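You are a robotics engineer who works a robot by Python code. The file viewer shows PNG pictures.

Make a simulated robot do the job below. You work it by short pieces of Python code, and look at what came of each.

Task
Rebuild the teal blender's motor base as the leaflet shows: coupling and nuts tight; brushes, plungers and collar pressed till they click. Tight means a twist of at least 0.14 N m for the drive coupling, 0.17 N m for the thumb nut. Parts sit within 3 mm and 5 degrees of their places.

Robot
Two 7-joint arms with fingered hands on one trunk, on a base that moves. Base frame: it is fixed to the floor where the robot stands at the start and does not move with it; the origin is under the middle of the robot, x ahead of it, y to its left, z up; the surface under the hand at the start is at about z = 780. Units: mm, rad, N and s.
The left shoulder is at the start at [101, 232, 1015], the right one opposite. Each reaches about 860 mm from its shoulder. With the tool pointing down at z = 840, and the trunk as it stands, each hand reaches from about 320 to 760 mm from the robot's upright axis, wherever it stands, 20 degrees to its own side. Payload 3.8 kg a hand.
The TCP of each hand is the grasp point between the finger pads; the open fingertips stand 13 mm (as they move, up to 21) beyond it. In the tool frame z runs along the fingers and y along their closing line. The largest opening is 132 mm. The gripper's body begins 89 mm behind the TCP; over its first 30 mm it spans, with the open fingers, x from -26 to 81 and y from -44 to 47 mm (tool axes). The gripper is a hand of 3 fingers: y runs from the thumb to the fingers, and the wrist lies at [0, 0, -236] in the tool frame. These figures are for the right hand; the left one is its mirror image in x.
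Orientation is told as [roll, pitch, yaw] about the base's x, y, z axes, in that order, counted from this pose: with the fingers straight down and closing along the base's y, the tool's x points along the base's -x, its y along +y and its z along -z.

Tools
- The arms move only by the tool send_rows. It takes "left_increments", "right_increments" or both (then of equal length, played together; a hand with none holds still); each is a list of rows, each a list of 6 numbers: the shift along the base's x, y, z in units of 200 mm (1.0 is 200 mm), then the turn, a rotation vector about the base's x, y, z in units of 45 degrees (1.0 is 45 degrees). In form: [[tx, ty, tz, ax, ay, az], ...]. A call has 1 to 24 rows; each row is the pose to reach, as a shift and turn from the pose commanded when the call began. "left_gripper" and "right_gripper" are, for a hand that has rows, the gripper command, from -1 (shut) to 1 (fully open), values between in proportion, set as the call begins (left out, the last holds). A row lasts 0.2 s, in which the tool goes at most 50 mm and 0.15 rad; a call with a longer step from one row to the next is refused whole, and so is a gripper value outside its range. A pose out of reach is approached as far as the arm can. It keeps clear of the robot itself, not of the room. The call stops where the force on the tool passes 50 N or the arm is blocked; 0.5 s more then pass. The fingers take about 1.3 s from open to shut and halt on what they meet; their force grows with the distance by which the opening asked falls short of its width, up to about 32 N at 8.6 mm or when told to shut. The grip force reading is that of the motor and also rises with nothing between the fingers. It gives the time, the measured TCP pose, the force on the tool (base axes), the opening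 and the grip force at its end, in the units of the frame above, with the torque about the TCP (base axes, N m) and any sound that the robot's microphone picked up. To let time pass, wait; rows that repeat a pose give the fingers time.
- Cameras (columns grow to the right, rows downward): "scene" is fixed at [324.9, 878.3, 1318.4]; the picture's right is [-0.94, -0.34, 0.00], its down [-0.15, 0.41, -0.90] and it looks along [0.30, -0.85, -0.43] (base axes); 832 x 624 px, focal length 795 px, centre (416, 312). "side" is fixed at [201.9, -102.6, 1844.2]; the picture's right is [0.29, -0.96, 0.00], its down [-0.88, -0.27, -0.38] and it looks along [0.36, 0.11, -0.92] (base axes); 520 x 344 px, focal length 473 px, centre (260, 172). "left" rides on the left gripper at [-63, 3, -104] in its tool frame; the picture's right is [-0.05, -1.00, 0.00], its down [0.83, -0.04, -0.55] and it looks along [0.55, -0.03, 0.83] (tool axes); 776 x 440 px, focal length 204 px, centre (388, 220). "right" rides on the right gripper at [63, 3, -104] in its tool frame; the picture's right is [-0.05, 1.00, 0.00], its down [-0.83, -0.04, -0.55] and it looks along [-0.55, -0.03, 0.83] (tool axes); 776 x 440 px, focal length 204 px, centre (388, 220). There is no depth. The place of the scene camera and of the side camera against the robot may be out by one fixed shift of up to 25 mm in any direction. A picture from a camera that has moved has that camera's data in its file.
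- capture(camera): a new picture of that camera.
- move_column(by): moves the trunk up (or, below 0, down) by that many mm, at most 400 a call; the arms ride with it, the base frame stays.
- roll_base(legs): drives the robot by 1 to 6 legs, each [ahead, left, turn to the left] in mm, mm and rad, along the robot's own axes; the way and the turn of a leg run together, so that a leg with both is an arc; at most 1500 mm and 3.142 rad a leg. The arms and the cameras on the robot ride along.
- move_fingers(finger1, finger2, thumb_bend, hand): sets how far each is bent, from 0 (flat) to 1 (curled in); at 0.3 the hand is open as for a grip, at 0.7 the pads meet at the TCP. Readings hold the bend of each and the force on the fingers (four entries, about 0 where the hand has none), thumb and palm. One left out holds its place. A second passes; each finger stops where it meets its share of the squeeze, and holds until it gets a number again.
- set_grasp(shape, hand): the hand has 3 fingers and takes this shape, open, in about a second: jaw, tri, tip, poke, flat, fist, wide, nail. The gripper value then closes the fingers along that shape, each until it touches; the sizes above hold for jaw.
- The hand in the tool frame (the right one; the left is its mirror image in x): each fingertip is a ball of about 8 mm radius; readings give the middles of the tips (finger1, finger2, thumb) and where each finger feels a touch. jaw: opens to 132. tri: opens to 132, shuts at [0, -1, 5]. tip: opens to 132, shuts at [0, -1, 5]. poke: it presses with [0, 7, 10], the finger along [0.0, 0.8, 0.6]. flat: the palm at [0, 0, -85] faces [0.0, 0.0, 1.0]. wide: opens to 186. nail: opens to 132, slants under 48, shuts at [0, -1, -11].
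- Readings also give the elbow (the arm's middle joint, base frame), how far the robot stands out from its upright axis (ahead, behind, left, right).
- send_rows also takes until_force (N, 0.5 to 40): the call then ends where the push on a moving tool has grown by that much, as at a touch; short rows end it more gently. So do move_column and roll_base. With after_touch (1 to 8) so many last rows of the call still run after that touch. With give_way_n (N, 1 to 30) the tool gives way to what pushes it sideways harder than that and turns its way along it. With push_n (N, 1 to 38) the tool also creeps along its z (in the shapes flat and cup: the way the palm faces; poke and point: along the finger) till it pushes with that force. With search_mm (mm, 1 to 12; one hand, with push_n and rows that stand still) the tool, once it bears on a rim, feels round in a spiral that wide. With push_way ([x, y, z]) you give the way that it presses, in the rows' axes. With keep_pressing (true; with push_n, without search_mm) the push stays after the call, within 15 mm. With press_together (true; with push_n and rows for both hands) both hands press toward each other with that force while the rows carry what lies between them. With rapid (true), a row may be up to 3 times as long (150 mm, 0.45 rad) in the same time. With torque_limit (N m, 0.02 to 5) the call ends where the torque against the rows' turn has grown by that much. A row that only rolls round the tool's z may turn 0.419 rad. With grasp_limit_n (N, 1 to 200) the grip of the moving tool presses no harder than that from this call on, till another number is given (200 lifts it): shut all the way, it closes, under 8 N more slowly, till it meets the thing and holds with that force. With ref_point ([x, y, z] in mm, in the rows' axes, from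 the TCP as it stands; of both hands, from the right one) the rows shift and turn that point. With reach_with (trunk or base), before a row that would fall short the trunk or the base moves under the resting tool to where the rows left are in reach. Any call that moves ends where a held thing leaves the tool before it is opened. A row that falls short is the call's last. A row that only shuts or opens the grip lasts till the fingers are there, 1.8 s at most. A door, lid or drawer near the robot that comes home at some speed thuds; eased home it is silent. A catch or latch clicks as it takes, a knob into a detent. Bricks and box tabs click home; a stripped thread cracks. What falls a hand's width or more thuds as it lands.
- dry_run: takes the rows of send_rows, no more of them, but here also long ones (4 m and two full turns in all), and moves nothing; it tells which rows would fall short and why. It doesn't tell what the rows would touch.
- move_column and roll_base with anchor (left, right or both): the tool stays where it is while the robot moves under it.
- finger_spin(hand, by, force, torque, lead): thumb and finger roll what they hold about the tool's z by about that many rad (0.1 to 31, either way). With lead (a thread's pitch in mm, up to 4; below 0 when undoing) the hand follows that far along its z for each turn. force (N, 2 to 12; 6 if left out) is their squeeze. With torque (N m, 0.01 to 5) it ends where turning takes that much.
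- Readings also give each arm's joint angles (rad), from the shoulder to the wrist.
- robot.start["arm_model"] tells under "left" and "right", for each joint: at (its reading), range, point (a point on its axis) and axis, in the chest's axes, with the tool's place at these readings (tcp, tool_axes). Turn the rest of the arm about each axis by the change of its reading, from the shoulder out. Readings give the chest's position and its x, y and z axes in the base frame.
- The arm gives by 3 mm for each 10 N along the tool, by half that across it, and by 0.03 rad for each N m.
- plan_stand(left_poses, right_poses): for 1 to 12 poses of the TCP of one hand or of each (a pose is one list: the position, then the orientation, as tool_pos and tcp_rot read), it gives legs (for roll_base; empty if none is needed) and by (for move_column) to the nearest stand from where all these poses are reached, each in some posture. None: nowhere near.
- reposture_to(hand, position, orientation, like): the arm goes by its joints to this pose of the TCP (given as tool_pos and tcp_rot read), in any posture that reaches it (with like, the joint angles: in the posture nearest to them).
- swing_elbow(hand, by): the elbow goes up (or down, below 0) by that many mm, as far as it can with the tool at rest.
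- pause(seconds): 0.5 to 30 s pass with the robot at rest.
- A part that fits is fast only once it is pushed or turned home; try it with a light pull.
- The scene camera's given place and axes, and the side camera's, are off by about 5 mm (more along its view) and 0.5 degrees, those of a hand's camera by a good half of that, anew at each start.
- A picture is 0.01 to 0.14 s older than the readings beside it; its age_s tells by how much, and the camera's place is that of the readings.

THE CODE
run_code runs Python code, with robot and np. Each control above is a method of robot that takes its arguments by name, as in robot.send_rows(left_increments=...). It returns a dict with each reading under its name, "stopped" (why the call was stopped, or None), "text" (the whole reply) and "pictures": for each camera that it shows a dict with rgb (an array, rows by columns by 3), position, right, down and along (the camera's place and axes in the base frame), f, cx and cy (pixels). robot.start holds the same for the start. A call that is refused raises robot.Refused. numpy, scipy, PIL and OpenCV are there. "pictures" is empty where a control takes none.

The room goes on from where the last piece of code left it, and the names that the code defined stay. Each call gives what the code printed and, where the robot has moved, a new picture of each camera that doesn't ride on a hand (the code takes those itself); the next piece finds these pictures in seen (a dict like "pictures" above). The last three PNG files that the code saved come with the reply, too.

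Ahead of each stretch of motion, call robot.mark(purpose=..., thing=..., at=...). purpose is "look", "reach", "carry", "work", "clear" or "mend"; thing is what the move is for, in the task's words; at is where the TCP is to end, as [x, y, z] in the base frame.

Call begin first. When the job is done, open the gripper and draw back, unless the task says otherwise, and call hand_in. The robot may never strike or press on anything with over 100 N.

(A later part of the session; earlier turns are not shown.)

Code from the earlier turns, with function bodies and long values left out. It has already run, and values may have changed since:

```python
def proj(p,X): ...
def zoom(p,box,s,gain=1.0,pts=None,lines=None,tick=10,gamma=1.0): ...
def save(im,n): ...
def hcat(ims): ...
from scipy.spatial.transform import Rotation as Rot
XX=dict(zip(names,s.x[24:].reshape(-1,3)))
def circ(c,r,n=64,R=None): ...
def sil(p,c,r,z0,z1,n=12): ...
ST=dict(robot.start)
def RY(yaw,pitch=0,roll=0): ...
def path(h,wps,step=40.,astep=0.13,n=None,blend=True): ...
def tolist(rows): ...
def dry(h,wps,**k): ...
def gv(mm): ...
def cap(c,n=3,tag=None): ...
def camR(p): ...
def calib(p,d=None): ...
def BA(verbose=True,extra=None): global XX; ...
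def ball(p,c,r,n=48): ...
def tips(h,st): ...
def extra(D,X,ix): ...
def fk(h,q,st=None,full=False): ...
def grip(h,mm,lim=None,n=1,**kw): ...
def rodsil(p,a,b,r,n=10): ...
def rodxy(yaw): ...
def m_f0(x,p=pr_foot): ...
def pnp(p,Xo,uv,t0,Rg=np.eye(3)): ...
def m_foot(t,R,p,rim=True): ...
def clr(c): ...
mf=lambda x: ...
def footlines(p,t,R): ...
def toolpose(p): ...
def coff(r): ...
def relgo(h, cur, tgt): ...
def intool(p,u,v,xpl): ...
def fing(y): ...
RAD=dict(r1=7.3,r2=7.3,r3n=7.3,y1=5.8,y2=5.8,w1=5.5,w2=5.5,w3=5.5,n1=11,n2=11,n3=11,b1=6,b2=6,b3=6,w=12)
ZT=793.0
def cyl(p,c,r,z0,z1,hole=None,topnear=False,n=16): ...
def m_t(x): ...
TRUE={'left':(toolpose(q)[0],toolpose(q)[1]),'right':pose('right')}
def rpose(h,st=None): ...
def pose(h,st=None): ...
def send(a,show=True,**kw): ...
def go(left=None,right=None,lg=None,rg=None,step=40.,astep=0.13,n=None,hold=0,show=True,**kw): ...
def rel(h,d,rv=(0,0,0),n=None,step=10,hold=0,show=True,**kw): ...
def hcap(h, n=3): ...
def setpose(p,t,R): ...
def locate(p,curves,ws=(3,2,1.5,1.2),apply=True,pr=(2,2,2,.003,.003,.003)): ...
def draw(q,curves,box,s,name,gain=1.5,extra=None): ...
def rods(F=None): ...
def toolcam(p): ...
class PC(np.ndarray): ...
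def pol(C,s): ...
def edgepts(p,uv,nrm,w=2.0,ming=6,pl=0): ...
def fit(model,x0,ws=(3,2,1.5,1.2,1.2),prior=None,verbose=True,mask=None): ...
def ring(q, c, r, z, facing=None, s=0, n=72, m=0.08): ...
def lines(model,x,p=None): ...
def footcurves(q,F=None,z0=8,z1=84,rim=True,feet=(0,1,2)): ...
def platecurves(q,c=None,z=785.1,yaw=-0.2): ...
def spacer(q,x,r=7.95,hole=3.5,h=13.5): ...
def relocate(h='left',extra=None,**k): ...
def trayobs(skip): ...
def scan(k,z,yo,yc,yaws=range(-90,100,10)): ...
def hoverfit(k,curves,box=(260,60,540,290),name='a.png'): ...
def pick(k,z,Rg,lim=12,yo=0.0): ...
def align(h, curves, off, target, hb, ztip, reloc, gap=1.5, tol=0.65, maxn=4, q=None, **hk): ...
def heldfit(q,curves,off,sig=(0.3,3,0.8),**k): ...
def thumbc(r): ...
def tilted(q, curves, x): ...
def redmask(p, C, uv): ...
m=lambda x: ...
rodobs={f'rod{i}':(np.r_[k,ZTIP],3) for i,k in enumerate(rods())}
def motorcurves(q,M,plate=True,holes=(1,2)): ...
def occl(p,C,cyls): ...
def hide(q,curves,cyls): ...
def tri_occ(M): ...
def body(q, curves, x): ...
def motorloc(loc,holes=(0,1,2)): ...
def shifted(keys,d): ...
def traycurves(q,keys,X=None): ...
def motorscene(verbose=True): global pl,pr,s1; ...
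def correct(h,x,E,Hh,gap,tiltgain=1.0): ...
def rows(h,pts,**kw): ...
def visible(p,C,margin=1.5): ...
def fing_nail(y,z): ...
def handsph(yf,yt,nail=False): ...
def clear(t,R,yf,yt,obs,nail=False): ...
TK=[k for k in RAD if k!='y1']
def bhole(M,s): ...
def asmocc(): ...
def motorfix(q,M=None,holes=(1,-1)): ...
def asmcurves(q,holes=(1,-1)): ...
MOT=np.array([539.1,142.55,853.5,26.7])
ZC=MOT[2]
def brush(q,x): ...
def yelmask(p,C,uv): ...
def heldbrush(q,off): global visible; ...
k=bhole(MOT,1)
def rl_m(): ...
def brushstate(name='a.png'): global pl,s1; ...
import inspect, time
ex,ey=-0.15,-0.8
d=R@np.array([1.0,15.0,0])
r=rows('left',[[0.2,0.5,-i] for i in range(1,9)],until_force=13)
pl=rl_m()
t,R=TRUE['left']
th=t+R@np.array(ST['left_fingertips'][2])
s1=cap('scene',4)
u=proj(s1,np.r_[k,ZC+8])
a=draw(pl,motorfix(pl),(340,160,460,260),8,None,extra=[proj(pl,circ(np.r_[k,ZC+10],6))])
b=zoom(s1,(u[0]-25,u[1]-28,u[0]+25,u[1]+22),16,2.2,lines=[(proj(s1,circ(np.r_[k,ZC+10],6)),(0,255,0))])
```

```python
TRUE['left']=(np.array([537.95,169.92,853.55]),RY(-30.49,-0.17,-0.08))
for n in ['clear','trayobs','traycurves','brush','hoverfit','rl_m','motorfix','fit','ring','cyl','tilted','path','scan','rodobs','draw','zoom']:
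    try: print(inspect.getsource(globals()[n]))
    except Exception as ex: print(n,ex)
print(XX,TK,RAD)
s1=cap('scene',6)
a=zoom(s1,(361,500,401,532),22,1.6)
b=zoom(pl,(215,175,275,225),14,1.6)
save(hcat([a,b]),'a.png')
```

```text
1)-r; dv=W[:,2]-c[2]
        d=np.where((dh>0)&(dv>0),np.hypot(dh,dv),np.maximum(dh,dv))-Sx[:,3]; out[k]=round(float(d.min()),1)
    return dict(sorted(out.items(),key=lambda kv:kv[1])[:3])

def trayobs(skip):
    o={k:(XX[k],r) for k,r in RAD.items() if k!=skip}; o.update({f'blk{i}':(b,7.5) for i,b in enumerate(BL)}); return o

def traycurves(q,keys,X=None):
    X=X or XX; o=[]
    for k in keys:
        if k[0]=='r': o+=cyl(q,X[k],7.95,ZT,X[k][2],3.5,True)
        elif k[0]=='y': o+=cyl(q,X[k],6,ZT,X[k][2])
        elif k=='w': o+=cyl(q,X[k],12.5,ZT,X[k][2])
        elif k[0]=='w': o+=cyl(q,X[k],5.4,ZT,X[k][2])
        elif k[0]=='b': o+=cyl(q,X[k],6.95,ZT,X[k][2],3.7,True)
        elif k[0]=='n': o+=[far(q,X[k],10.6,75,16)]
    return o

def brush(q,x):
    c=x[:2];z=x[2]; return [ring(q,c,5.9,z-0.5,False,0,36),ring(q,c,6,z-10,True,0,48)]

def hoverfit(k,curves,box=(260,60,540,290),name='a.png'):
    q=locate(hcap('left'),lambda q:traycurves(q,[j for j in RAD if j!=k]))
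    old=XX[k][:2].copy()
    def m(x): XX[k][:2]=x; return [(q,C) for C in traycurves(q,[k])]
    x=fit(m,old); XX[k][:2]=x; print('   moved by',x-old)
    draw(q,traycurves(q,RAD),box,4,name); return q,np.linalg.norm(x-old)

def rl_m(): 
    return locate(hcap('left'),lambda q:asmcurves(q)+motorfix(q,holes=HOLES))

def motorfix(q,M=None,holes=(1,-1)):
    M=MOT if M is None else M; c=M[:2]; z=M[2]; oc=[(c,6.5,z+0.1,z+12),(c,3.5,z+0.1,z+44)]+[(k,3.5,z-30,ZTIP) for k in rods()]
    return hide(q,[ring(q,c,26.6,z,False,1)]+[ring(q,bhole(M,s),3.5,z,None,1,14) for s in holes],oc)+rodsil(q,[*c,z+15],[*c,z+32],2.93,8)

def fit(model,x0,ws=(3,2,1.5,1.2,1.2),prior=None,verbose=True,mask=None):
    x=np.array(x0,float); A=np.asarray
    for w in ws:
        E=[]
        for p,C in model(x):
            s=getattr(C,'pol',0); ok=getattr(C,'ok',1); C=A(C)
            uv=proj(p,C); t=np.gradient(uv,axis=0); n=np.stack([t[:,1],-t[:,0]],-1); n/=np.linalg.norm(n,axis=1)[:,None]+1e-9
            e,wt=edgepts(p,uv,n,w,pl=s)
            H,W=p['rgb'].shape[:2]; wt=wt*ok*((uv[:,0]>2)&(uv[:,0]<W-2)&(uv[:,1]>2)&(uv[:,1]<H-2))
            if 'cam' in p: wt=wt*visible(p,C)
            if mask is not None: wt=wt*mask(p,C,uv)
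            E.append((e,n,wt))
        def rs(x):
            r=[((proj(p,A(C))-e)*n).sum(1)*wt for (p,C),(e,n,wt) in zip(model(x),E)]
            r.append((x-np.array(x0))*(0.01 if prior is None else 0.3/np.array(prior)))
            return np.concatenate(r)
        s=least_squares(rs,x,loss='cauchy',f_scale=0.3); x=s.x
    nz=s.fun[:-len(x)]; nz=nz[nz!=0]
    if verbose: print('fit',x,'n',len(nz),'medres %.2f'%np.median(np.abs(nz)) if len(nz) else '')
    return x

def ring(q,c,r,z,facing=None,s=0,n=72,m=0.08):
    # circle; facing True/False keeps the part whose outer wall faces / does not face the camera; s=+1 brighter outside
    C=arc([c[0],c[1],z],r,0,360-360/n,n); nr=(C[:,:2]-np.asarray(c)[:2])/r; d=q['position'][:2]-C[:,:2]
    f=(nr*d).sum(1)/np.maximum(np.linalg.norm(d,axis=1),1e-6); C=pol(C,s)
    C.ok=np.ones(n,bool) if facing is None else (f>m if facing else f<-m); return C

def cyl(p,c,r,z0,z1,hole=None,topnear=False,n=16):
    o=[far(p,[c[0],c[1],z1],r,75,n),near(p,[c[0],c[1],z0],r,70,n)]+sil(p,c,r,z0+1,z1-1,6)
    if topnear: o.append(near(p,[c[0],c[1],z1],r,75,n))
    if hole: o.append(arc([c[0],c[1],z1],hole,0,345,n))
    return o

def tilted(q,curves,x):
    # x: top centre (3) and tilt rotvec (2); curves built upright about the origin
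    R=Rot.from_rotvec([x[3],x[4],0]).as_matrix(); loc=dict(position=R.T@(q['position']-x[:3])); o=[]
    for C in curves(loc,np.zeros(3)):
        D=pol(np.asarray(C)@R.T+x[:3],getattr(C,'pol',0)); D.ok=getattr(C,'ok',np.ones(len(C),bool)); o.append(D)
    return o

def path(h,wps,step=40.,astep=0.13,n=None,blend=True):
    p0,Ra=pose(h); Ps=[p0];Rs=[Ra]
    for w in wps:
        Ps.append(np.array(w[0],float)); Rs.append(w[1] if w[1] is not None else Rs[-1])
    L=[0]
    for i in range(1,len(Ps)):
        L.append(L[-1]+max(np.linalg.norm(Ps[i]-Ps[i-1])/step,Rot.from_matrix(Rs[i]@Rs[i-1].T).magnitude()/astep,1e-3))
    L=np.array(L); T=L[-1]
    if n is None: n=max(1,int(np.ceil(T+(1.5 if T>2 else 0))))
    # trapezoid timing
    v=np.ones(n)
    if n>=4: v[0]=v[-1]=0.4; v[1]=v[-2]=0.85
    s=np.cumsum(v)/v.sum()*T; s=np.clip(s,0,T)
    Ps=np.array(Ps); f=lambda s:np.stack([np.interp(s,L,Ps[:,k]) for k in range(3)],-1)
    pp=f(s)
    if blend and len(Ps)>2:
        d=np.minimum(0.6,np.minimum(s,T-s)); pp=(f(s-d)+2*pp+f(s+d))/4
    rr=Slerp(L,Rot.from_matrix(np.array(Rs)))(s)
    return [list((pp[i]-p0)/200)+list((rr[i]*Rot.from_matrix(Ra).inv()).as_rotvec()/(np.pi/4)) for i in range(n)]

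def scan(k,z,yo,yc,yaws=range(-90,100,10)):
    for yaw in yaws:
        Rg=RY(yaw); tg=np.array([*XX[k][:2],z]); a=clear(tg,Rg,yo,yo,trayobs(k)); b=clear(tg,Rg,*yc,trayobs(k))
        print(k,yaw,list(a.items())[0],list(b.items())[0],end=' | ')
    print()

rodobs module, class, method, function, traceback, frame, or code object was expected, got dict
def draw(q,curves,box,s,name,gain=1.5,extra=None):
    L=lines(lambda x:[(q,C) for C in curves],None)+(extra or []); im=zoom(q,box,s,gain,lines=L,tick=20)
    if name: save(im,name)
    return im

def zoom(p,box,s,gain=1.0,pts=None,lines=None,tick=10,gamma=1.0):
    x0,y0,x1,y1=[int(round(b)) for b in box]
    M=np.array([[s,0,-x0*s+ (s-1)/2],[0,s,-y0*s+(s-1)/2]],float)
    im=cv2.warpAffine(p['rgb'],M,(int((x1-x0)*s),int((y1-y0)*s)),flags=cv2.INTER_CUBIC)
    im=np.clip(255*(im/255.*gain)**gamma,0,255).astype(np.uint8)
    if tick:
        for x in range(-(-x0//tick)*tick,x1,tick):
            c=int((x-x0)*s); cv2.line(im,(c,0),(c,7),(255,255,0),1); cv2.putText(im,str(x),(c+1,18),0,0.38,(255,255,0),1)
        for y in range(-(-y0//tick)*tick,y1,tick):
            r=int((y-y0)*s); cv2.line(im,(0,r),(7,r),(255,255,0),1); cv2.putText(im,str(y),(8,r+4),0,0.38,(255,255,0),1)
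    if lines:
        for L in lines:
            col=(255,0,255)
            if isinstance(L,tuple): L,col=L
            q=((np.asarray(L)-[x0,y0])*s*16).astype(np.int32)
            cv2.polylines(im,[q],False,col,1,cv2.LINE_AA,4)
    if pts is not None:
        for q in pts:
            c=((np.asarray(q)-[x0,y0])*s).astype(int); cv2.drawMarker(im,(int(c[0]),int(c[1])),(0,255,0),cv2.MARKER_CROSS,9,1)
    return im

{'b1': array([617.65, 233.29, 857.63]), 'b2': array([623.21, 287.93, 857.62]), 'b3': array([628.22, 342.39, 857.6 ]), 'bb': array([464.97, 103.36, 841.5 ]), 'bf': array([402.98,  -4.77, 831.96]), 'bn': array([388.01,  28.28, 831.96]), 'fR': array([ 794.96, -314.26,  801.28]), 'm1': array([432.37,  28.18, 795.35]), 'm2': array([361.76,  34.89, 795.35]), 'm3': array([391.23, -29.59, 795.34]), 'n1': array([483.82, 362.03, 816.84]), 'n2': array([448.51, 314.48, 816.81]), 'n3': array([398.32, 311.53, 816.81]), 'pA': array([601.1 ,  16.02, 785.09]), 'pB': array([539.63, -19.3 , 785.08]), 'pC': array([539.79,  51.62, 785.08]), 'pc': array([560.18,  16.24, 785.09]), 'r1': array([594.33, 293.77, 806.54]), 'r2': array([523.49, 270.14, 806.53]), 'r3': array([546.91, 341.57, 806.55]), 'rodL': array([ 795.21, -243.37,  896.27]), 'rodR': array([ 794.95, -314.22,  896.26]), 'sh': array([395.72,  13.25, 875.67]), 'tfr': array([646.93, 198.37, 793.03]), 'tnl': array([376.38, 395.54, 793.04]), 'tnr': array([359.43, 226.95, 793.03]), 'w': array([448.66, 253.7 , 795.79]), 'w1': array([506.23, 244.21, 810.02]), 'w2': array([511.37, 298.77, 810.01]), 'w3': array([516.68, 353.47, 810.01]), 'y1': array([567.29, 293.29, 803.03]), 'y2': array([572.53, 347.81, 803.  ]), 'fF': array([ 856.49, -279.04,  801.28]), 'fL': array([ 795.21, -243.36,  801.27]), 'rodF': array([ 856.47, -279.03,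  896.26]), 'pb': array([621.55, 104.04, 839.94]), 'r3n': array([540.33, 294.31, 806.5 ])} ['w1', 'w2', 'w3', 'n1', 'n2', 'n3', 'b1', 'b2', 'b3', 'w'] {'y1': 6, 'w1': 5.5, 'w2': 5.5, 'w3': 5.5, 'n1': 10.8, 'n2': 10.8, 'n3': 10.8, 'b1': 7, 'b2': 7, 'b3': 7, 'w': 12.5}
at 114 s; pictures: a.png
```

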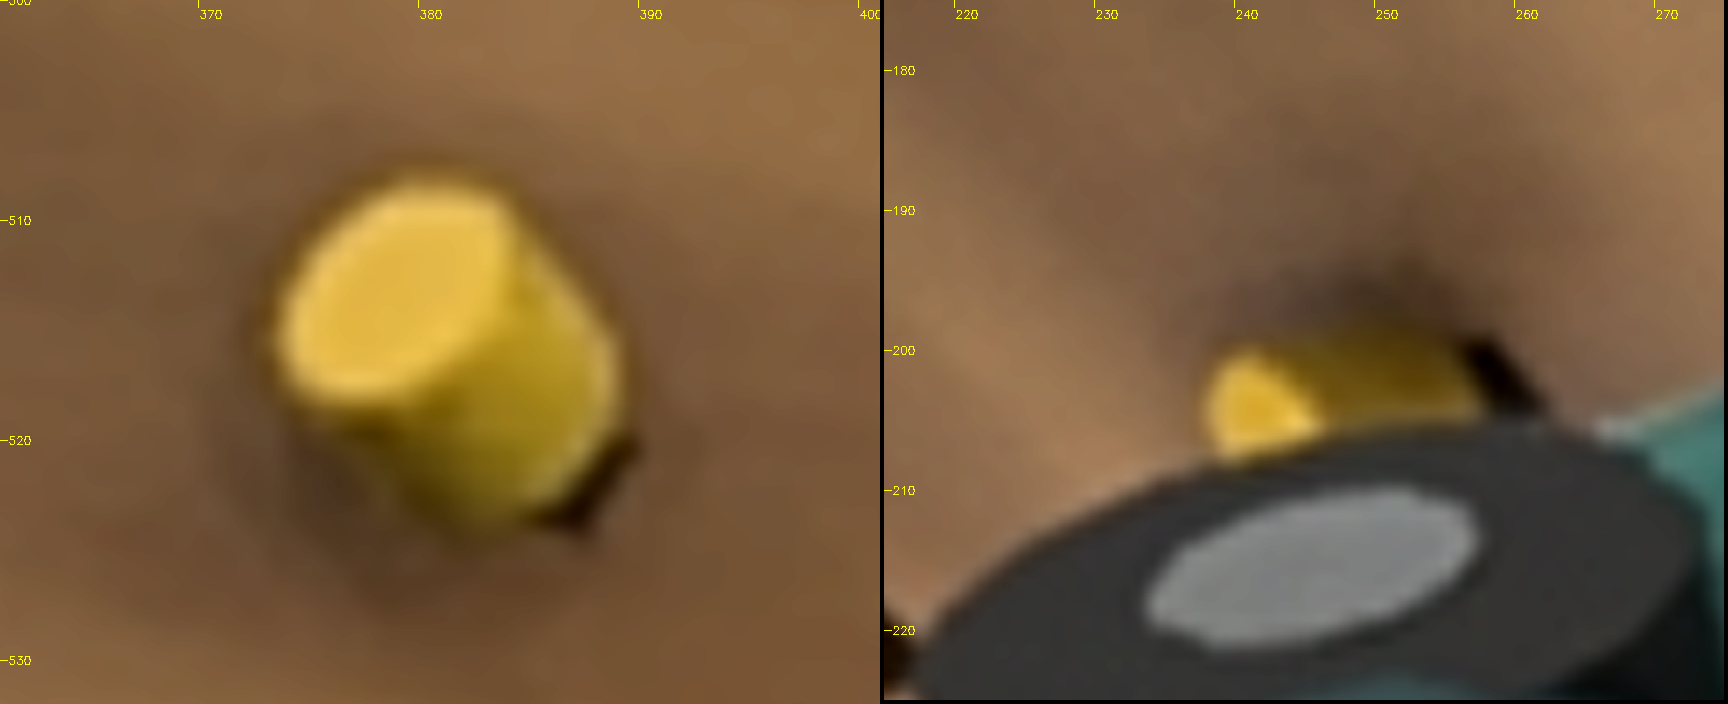

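```python
def headc(q,x):
    c=x[:2];z=x[2]
    return [ring(q,c,5.95,z,None,0,36),ring(q,c,6,z-10,True,0,48)]+sil(q,c,6,z-9,z-1,6)
az=np.radians(50); tl=np.radians(37)
x0=[567.3+9.8*np.cos(az),293.3+9.8*np.sin(az),804.6,-tl*np.sin(az),tl*np.cos(az)]
x=fit(lambda x:[(s1,C) for C in tilted(s1,headc,x)],x0,ws=(2.5,2,1.5,1.2),prior=(5,5,1,.3,.3))
ax=Rot.from_rotvec([x[3],x[4],0]).as_matrix()[:,2]; print('lean',np.degrees(np.arccos(ax[2])),'az',np.degrees(np.arctan2(ax[1],ax[0])),'head bottom',x[:3]-10*ax,'tip',x[:3]-20.5*ax)
save(zoom(s1,(361,500,401,532),22,1.6,lines=lines(lambda _:[(s1,C) for C in tilted(s1,headc,x)],None)+[(proj(s1,circ(np.r_[XX['y1'][:2],ZT],3.7)),(0,255,0))]),'a.png')
LEAN=x
for yaw in range(-70,10,10):
    Rg=RY(yaw); tg=np.array([*XX['y1'][:2],791.])-Rg@np.array([0.5,2.5,0])
    print(yaw,clear(tg,Rg,24,-24,trayobs('y1'),True))
```

```text
fit [572.84 297.02 804.46  -0.31   0.4 ] n 69 medres 0.10
lean 28.798290037221044 az 37.951456884507834 head bottom [569.05 294.06 795.69] tip [565.06 290.95 786.49]
-70 {'b2': -6.8, 'b3': 3.6, 'w2': 37.1}
-60 {'b2': 1.6, 'b3': 2.0, 'w2': 38.0}
-50 {'b3': 5.6, 'b2': 9.5, 'w2': 39.1}
-40 {'b3': 1.7, 'b2': 17.4, 'w2': 40.1}
-30 {'b3': 4.1, 'b2': 23.4, 'blk1': 40.8}
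-20 {'b3': 11.4, 'b2': 27.5, 'blk1': 40.5}
-10 {'b3': 20.7, 'b2': 31.7, 'w3': 34.3}
0 {'w3': 27.0, 'b3': 29.9, 'w2': 33.7}
at 114 s; pictures: a.png
```

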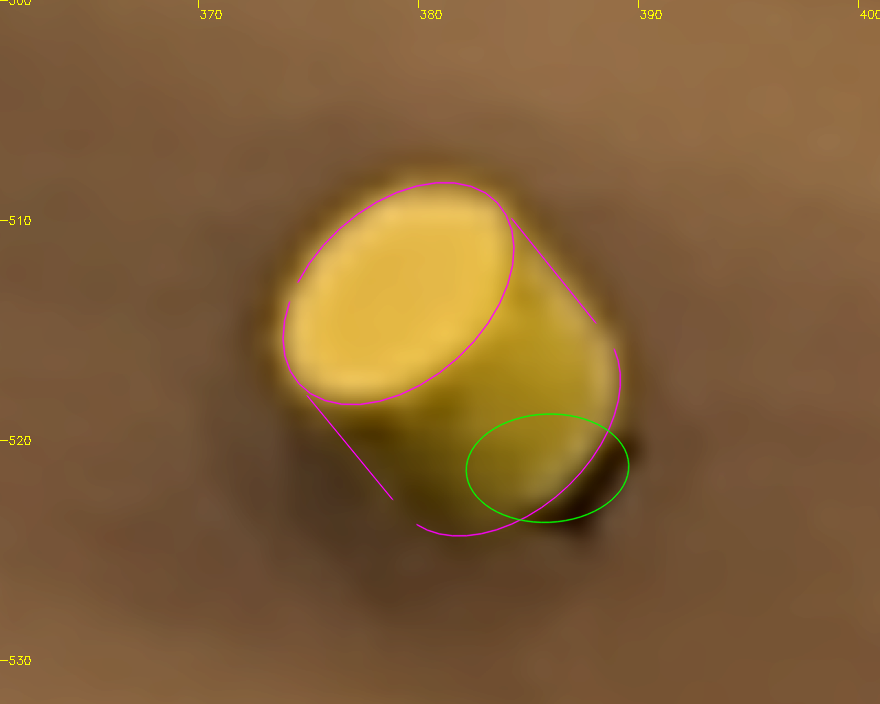

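```python
def pathclear(h,wps,yf,yt,obs,nail=False,step=40.,astep=0.13,n=None):
    p0,Ra=pose(h); P=[np.zeros(6)]+[np.array(r) for r in path(h,wps,step,astep,n=n)]; worst={}
    for a,b in zip(P[:-1],P[1:]):
        for s in np.linspace(0,1,5)[1:]:
            d=a+(b-a)*s; t=p0+d[:3]*200; R=Rot.from_rotvec(d[3:]*np.pi/4).as_matrix()@Ra
            for kk,v in clear(t,R,yf,yt,obs,nail).items():
                if v<worst.get(kk,(1e9,))[0]: worst[kk]=(v,np.round(t))
    return dict(sorted(worst.items(),key=lambda kv:kv[1][0])[:4])
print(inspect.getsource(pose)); print(rodobs); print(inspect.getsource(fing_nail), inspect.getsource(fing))
Rg=RY(-22); tg=np.array([*XX['y1'][:2],791.])-Rg@np.array([0.5,2.5,0])
t,R=TRUE['left']
W=[(t+[0,0,30],R),(t+[2,6,56],R),((t+tg)/2*[1,1,0]+[0,10,905],RY(-25)),(tg+[0,-2,75],Rg),(tg+[0,0,24],Rg)]
ob=dict(trayobs('y1')); ob.update({kk:v for kk,v in rodobs.items() if 'rod' in kk or 'r' ==kk[0]}); ob['shaft']=(np.r_[MOT[:2],ZC+44],3)
print(pathclear('left',W,23,23,ob,True),pathclear('left',W,13,14,ob,True))
```

```text
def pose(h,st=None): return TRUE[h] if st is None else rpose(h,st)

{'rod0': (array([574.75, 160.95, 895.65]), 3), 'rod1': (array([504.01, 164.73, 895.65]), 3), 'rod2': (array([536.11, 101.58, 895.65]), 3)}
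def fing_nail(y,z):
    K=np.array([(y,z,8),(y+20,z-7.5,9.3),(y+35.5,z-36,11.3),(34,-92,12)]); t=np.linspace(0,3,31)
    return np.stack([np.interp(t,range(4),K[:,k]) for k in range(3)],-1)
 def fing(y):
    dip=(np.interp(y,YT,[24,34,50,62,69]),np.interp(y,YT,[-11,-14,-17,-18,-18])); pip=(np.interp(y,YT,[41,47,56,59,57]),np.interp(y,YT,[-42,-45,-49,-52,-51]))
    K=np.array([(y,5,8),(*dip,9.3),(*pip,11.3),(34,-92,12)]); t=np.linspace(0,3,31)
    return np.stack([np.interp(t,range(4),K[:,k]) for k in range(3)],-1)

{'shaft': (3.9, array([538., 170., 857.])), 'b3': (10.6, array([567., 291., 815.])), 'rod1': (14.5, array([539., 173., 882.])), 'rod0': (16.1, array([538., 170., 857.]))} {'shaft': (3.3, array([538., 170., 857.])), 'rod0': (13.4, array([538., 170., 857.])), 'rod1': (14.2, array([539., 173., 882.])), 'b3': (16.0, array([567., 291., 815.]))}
at 114 s; pictures: none, as the robot has not moved
```

```python
robot.mark(purpose='reach',thing='yellow brush',at=[float(v) for v in tg])
r=go(left=W,lg=30,step=30)
q=locate(hcap('left'),lambda q:traycurves(q,TK))
s1=cap('scene',4)
x=fit(lambda x:[(q,C) for C in tilted(q,headc,x)]+[(s1,C) for C in tilted(s1,headc,x)],LEAN,ws=(2,1.5,1.2),prior=(3,3,1,.2,.2))
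ax=Rot.from_rotvec([x[3],x[4],0]).as_matrix()[:,2]; print('lean',np.degrees(np.arccos(ax[2])),'az',np.degrees(np.arctan2(ax[1],ax[0])),'head bottom',x[:3]-10*ax,'tip',x[:3]-20.5*ax)
print(ST['left_fingertips'])
draw(q,traycurves(q,TK)+tilted(q,headc,x),(240,60,540,290),4,'a.png')
```

```text
t 116.4 stopped: None
   left joints allow a turn about the tool's z of [1.745, -4.189]
   left [567.6, 288.5, 816.7] [  0.     0.52 -22.17] F [-0.5, -0.3, 0.5] M [0.0, 0.04, -0.01] gap 30.3 gf 0.1 ff [0.0, 0.0, 0.1, 0.1, 0.0, 0.0]
   est left [567.01 290.23 815.42] [  0.     0.13 -22.04]
   locate shift [ 1.24 -0.3  -0.97] [ 0.3   0.15 -0.06] -> tool [568.   290.55 814.71] [  0.23   0.38 -22.1 ]
fit [572.14 297.66 805.08  -0.36   0.31] n 133 medres 0.17
lean 27.295513898908 az 49.24232886501775 head bottom [569.14 294.18 796.19] tip [566.   290.54 786.86]
[[-11.9, 22.5, -11.1], [12.0, 22.9, -11.5], [0.5, -24.4, -11.8]]
at 116 s; pictures: scene, side, a.png
```

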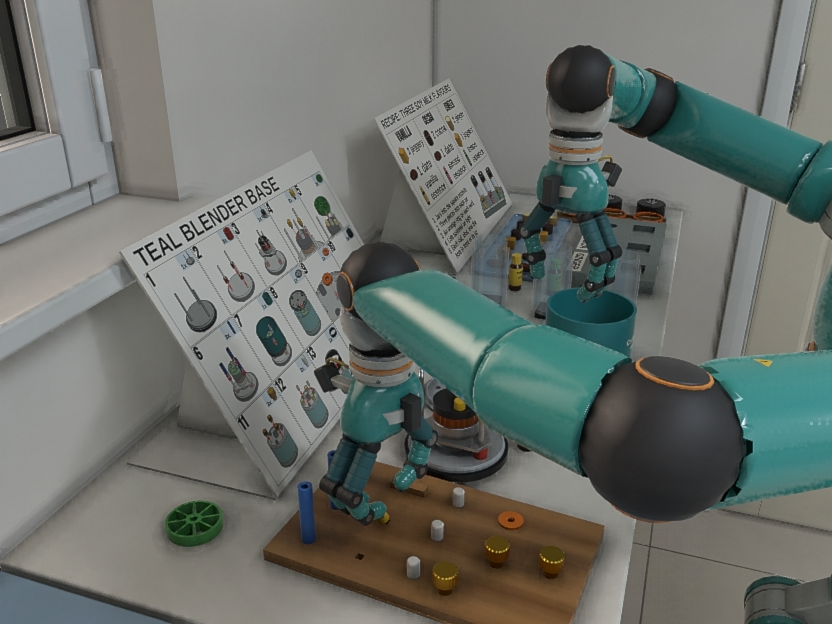

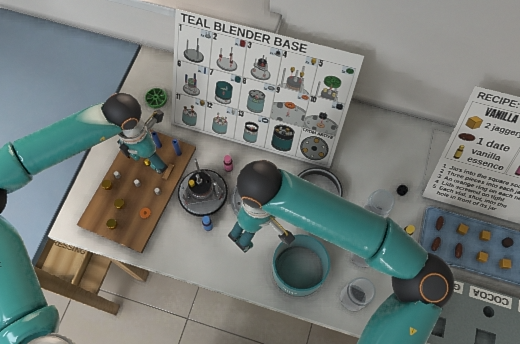

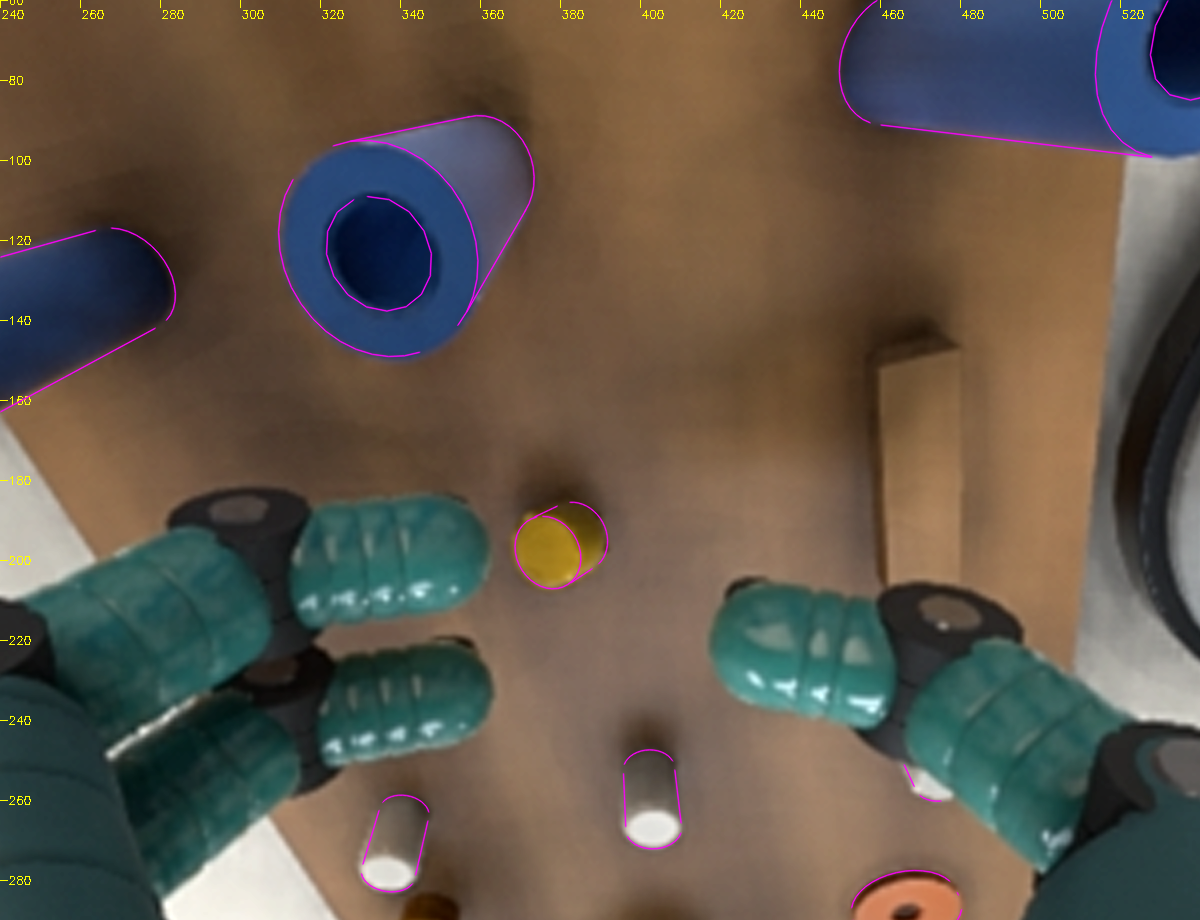

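```python
t,R=TRUE['left']; d=tg-t; d[0]+=0.4; print(d)
r=rows('left',[[d[0],d[1],-8],[d[0],d[1],-16],[d[0],d[1],-20],[d[0],d[1],-22],[d[0],d[1],-23.2]],until_force=2)
r=send({'left_increments':[[0]*6]*5,'left_gripper':gv(5.0)},grasp_limit_n=4)
print(ST['left_fingertips'],ST['left_bend'])
q=locate(hcap('left'),lambda q:traycurves(q,TK))
s1=cap('scene',4); u=proj(s1,XX['y1']-[0,0,5])
a=draw(q,traycurves(q,['y1']),(340,170,440,260),9,None)
b=zoom(s1,(u[0]-25,u[1]-25,u[0]+25,u[1]+20),18,1.8,lines=lines(lambda _:[(s1,C) for C in traycurves(s1,['y1'])],None))
save(hcat([a,b]),'a.png')
```

```text
[ -0.78   0.24 -23.71]
t 118.3 stopped: stopped in row 5 (left hand): the force on the tool changed by as much as was asked; the commanded pose now lies on the row's line, as far along as the tool got
   left_touch [None, None, [-0.8, -49.2, -9.1]]
   left joints allow a turn about the tool's z of [1.745, -4.189]
   stopped in row 5 (left hand) the force on the tool changed by as much as was asked; the commanded pose now lies on the row's line, as far along as the tool got
   left [565.5, 290.4, 793.7] [ -0.11   0.57 -22.  ] F [-0.4, 0.2, 0.7] M [-0.02, 0.02, 0.01] gap 30.2 gf 0.0 ff [0.0, 0.1, 0.0, 0.0, 0.8, 0.0]
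   est left [565.5 290.4 793.7] [  0.23   0.38 -22.1 ]
t 120.3 stopped: None
   left_mean force [0.03, 0.05, 0.14]
   left_touch [[-5.9, 4.9, -9.9], [5.8, 5.5, -9.7], [0.0, -4.1, -10.7]]
   right_mean force [0.08, -0.17, -0.31]
   left joints allow a turn about the tool's z of [1.745, -4.189]
   left [565.6, 290.3, 793.6] [  0.     0.57 -22.  ] F [-0.2, 1.0, -0.5] M [-0.01, 0.05, 0.02] gap 4.9 gf 2.2 ff [0.7, 0.5, 0.0, 0.0, 1.0, 0.0]
   est left [565.5 290.4 793.7] [  0.23   0.38 -22.1 ]
[[-11.9, 9.0, -12.2], [11.8, 9.6, -11.8], [-0.1, -11.1, -13.4]] [0.74, 0.74, 0.89]
   locate shift [ 1.11  1.03 -1.13] [-0.01  0.05  0.01] -> tool [566.52 291.4  792.62] [  0.2    0.42 -22.08]
at 120 s; pictures: scene, side, a.png
```

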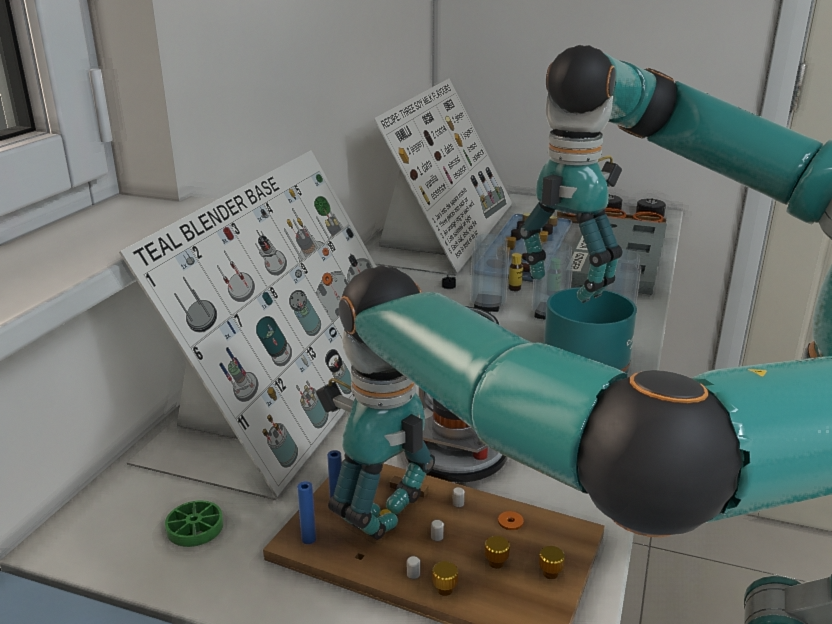

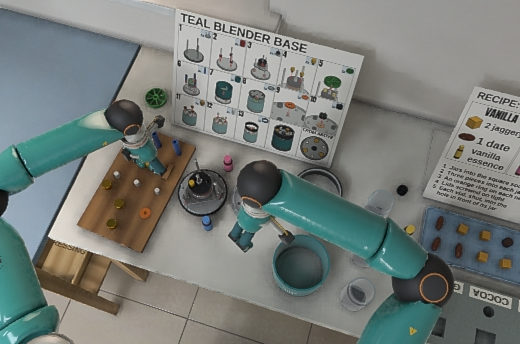

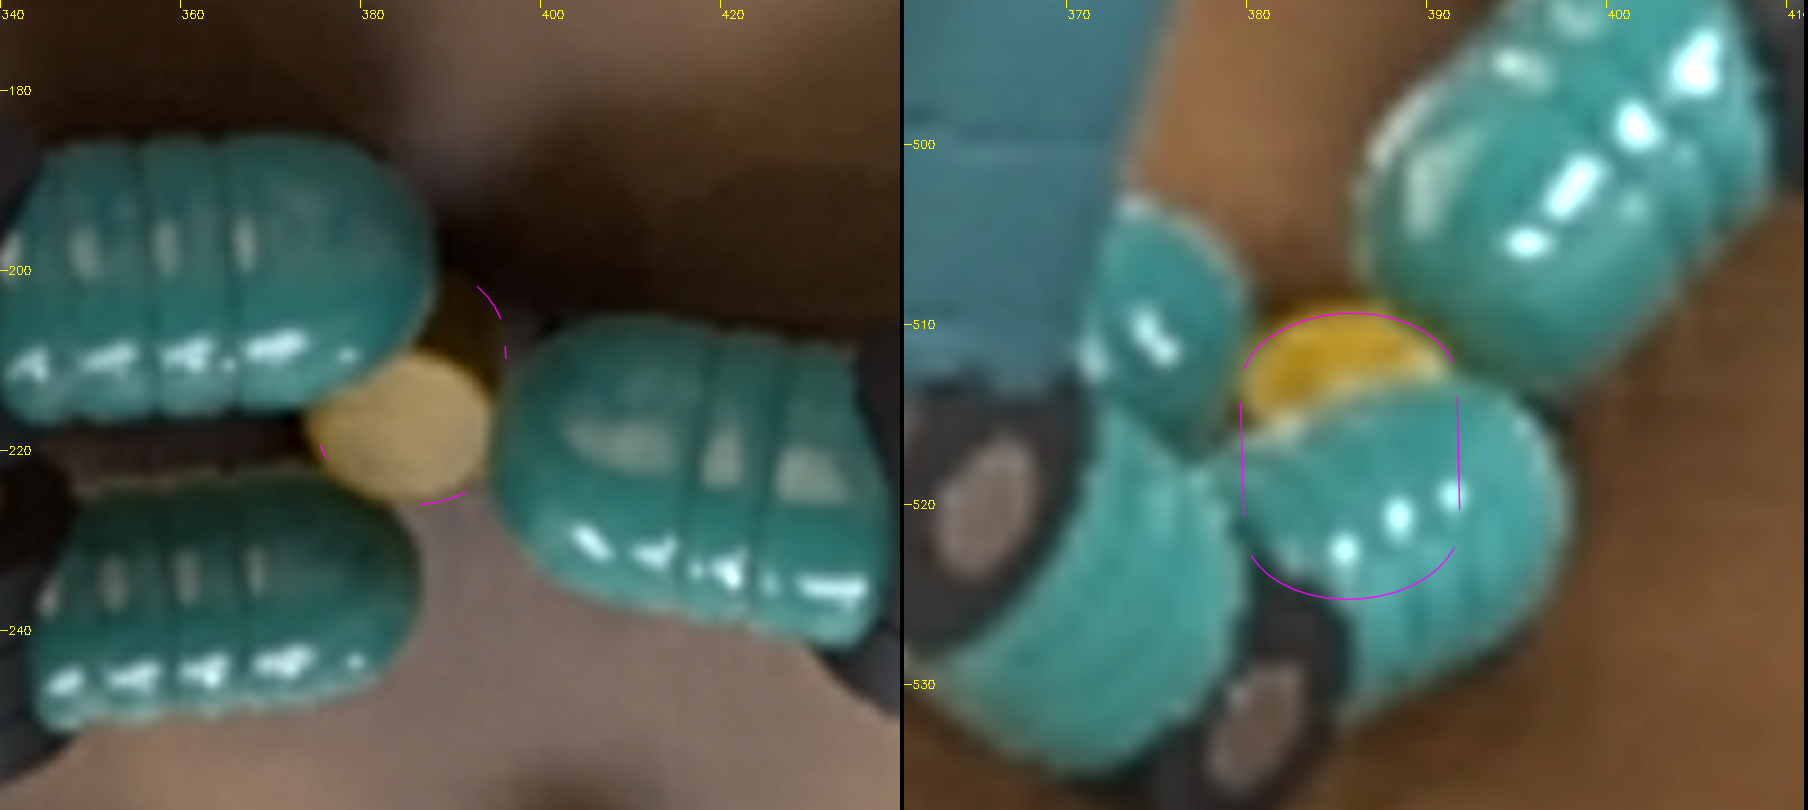

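```python
r=rows('left',[[0.1,0.1,-1],[0.1,0.1,-2],[0.1,0.1,-3],[0.1,0.1,-3.7]],until_force=3)
r=send({'left_increments':[[0]*6]*5,'left_gripper':gv(1.0)},grasp_limit_n=6,push_n=2.5)
print(ST['left_fingertips'],ST['left_bend'])
q=locate(hcap('left'),lambda q:traycurves(q,TK))
s1=cap('scene',4); u=proj(s1,XX['y1']-[0,0,5])
a=draw(q,traycurves(q,['y1']),(340,170,440,260),9,None)
b=zoom(s1,(u[0]-25,u[1]-25,u[0]+25,u[1]+20),18,1.8,lines=lines(lambda _:[(s1,C) for C in traycurves(s1,['y1'])],None))
save(hcat([a,b]),'a.png')
```

```text
t 121.3 stopped: None
   left_touch [[-9.1, 7.6, -6.2], [5.3, 4.9, -10.4], [0.1, -5.8, -9.7]]
   left joints allow a turn about the tool's z of [1.745, -4.189]
   left [566.1, 291.2, 790.2] [  0.    0.4 -22. ] F [-0.1, -0.3, 2.8] M [0.06, -0.04, 0.03] gap 3.3 gf 0.7 ff [1.9, 0.7, 0.0, 0.0, 1.3, 0.0]
   est left [566.62 291.5  788.93] [  0.2    0.42 -22.08]
t 122.5 stopped: None
   left_mean force [0.13, -0.01, 1.85]
   left_touch [[-7.2, 7.0, -9.8], [4.7, 6.5, -12.0], [-0.1, -3.1, -10.7]]
   right_mean force [-0.01, -0.04, -0.02]
   left joints allow a turn about the tool's z of [1.745, -4.189]
   left [565.1, 290.4, 790.3] [ -0.11   0.4  -22.  ] F [0.6, -0.6, 2.7] M [0.0, -0.02, -0.01] gap 3.5 gf 6.2 ff [3.2, 1.5, 0.1, 0.0, 4.3, 0.1]
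   est left [565.1 290.4 790.3] [  0.2    0.42 -22.08]
[[-11.3, 9.0, -11.9], [12.6, 8.3, -11.1], [-0.1, -10.9, -12.9]] [0.74, 0.75, 0.89]
   locate shift [ 1.14  0.65 -0.7 ] [ 0.06 -0.07 -0.02] -> tool [566.38 291.18 789.55] [  0.28   0.37 -22.1 ]
at 123 s; pictures: scene, side, a.png
```

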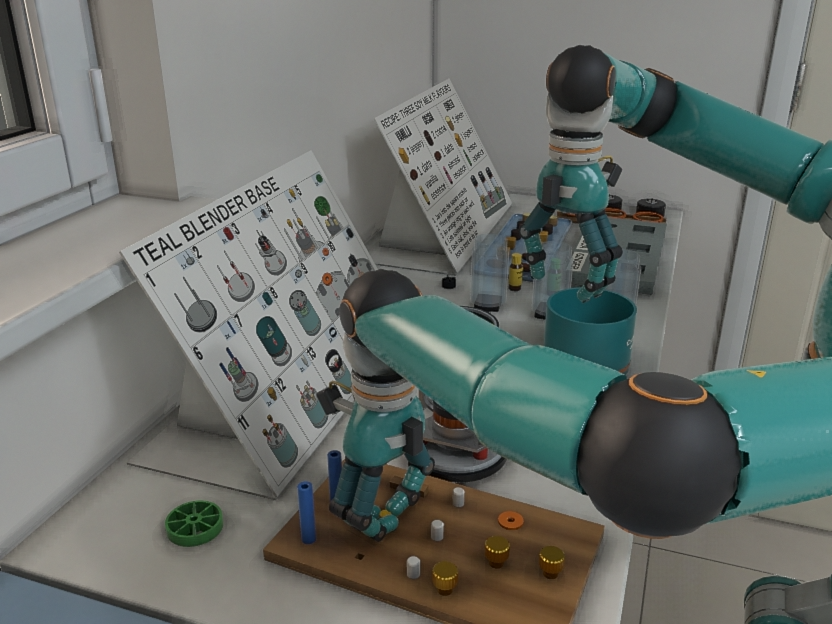

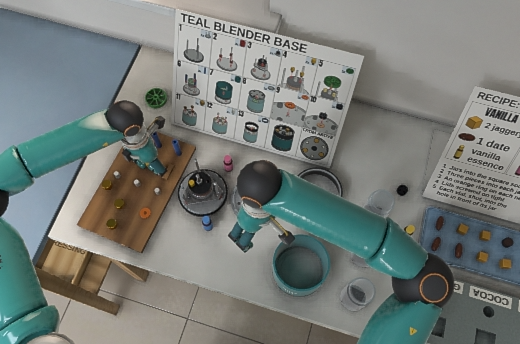

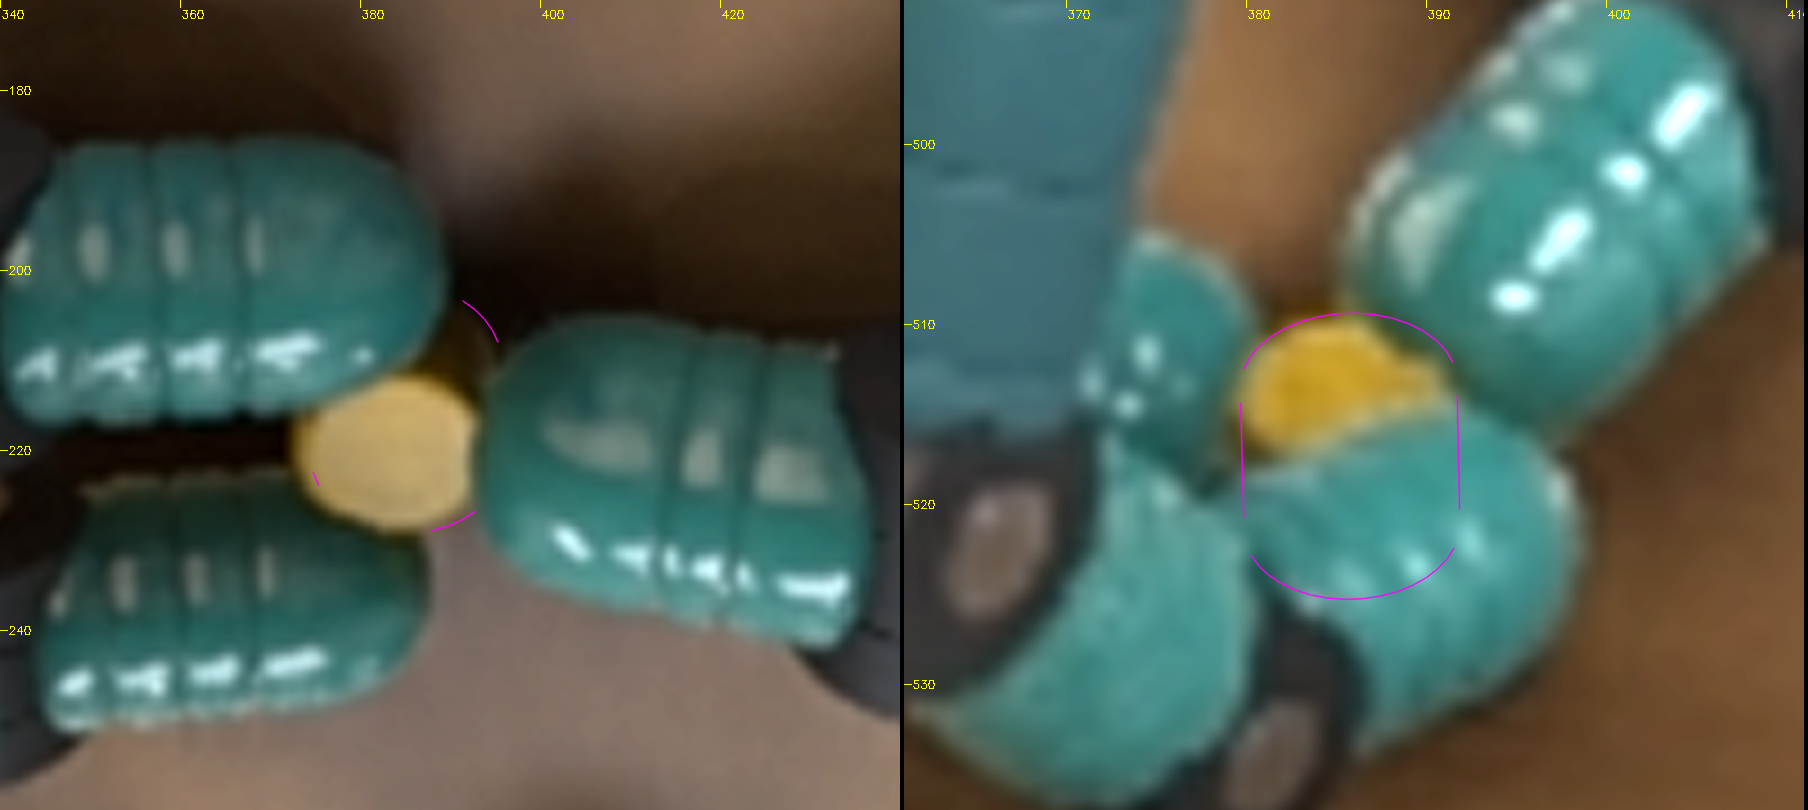

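```python
k=bhole(MOT,-1); HOLES=(-1,)
Rg=RY(-96); boff=np.array([0.5,2.4,-13.3])
tg=np.r_[k,ZC+10]-Rg@boff; print(tg)
ob=dict(rodobs); ob['shaft']=(np.r_[MOT[:2],ZC+44],3); ob['shoulder']=(np.r_[MOT[:2],ZC+12],6.3); ob['br1']=(np.r_[bhole(MOT,1),ZC+10],6)
print(clear(tg,Rg,7.5,11,ob,True))
t,R=TRUE['left']
W=[(t+[0,0,12],R),(t+[0,0,45],R),(t+[-3,-25,112],RY(-35)),(np.r_[tg[:2]+[3,25],922],RY(-88)),(np.r_[tg[:2]+[0.6,-1.2],908],Rg),(np.r_[tg[:2]+[0.6,-1.2],876],Rg)]
ob2=dict(ob); ob2.update(trayobs('y1'))
print(pathclear('left',W,8,11,ob2,True,step=28))
p0,Ra=pose('left')
for rr in path('left',W,28,0.13): print(np.round(p0+np.array(rr[:3])*200,1),round(rr[5]*45-22),end=' | ')
dry('left',W)
```

```text
[544.82 126.09 850.2 ]
{'shoulder': 1.1, 'shaft': 4.4, 'rod2': 8.0}
{'shaft': (5.9, array([545., 125., 887.])), 'rod2': (8.2, array([545., 125., 884.])), 'blk2': (13.3, array([566., 291., 792.])), 'blk1': (14.3, array([566., 291., 792.]))}
[566.4 291.2 800.7] -22 | [566.3 290.6 824.4] -22 | [565.6 284.9 851.4] -25 | [564.4 275.1 877.6] -30 | [563.1 264.  898.8] -36 | [561.  248.6 904.7] -43 | [558.8 232.5 907.5] -50 | [556.6 216.3 910.4] -58 | [554.4 200.1 913.3] -65 | [552.3 184.  916.2] -73 | [550.1 167.8 919. ] -80 | [547.9 150.4 919.6] -88 | [545.9 130.5 907.5] -95 | [545.4 124.9 887.2] -96 | [545.4 124.9 876. ] -96 | 14 every row is in reach
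left fingertips at the last pose, as now bent (base frame): [[553.0, 111.0, 887.0], [554.0, 135.0, 887.0], [535.0, 125.0, 889.0]]
at 123 s; pictures: scene, side
```

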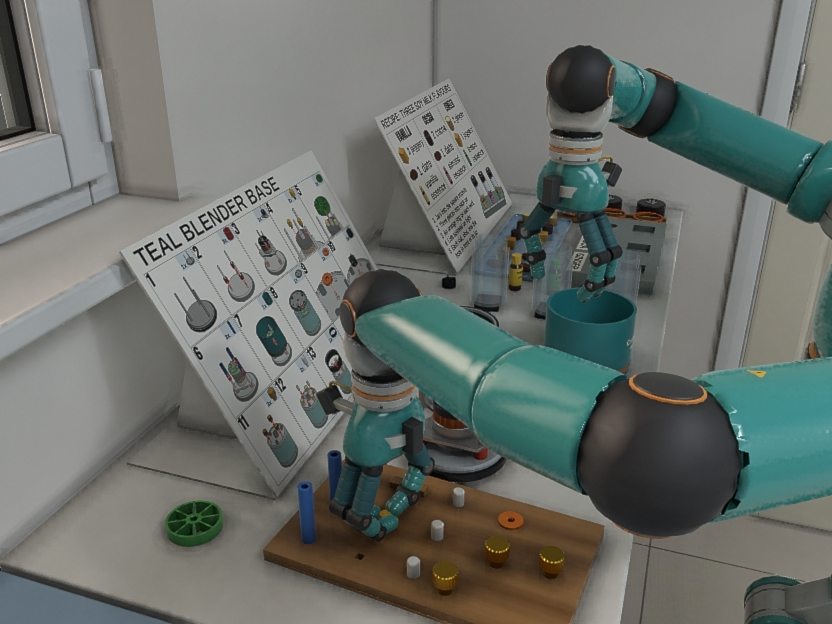

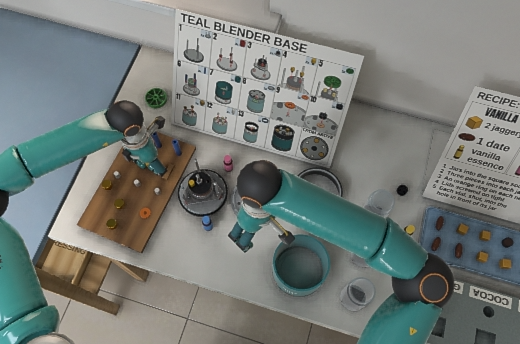

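```python
robot.mark(purpose='carry',thing='yellow brush',at=[float(v) for v in tg])
r=rows('left',[[0,0,2],[0,0,5],[0,0,10],[0,0,18]])
print(ST['left_fingertips'])
ff=ST['left_finger forces']
if ff[4]>2 and ff[0]>0.8 and ff[1]>0.8:
    W=[(t+[0,0,45],R),(t+[-3,-25,112],RY(-35)),(np.r_[tg[:2]+[3,25],922],RY(-90)),(np.r_[tg[:2]+[0.6,-1.2],912],Rg),(np.r_[tg[:2]+[0.6,-1.2],878],Rg)]
    r=go(left=W,step=28,hold=1)
    xb,e=brushstate('a.png')
```

```text
t 123.6 stopped: None
   left_touch [[-6.3, 5.8, -11.9], [4.8, 6.2, -12.9], [0.7, -2.6, -12.8]]
   left joints allow a turn about the tool's z of [1.745, -4.189]
   left [566.1, 289.5, 806.9] [ -0.11   0.52 -22.  ] F [0.0, -0.8, 0.7] M [0.01, -0.01, 0.02] gap 3.3 gf 5.8 ff [2.4, 1.6, 0.1, 0.0, 3.4, 0.0]
   est left [566.37 291.13 807.53] [  0.27   0.38 -22.1 ]
[[-11.3, 9.0, -11.9], [12.6, 8.3, -11.1], [-0.1, -10.9, -12.9]]
t 127.1 stopped: None
   left_touch [[-6.2, 5.7, -11.7], [5.6, 5.8, -12.5], [0.5, -2.5, -13.2]]
   left joints allow a turn about the tool's z of [0.873, -5.236]
   left [544.1, 122.6, 878.0] [  0.    -0.29 -95.63] F [-0.2, 0.0, -0.7] M [-0.01, -0.04, 0.01] gap 3.3 gf 6.4 ff [2.4, 1.6, 0.1, 0.0, 3.2, 0.1]
   est left [544.89 123.97 878.  ] [  0.    -0.11 -95.85]
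   locate shift [-0.47  0.32 -0.55] [-0.27 -0.1   0.1 ] -> tool [544.5  123.78 877.17] [  0.13  -0.38 -95.75]
fit [  0.44   3.34 -13.21] n 13 medres 0.07
   in tool [  0.44   3.34 -13.21]
err [-0.59  2.36] head above cap 26.87835483585468
at 127 s; pictures: scene, side, a.png
```

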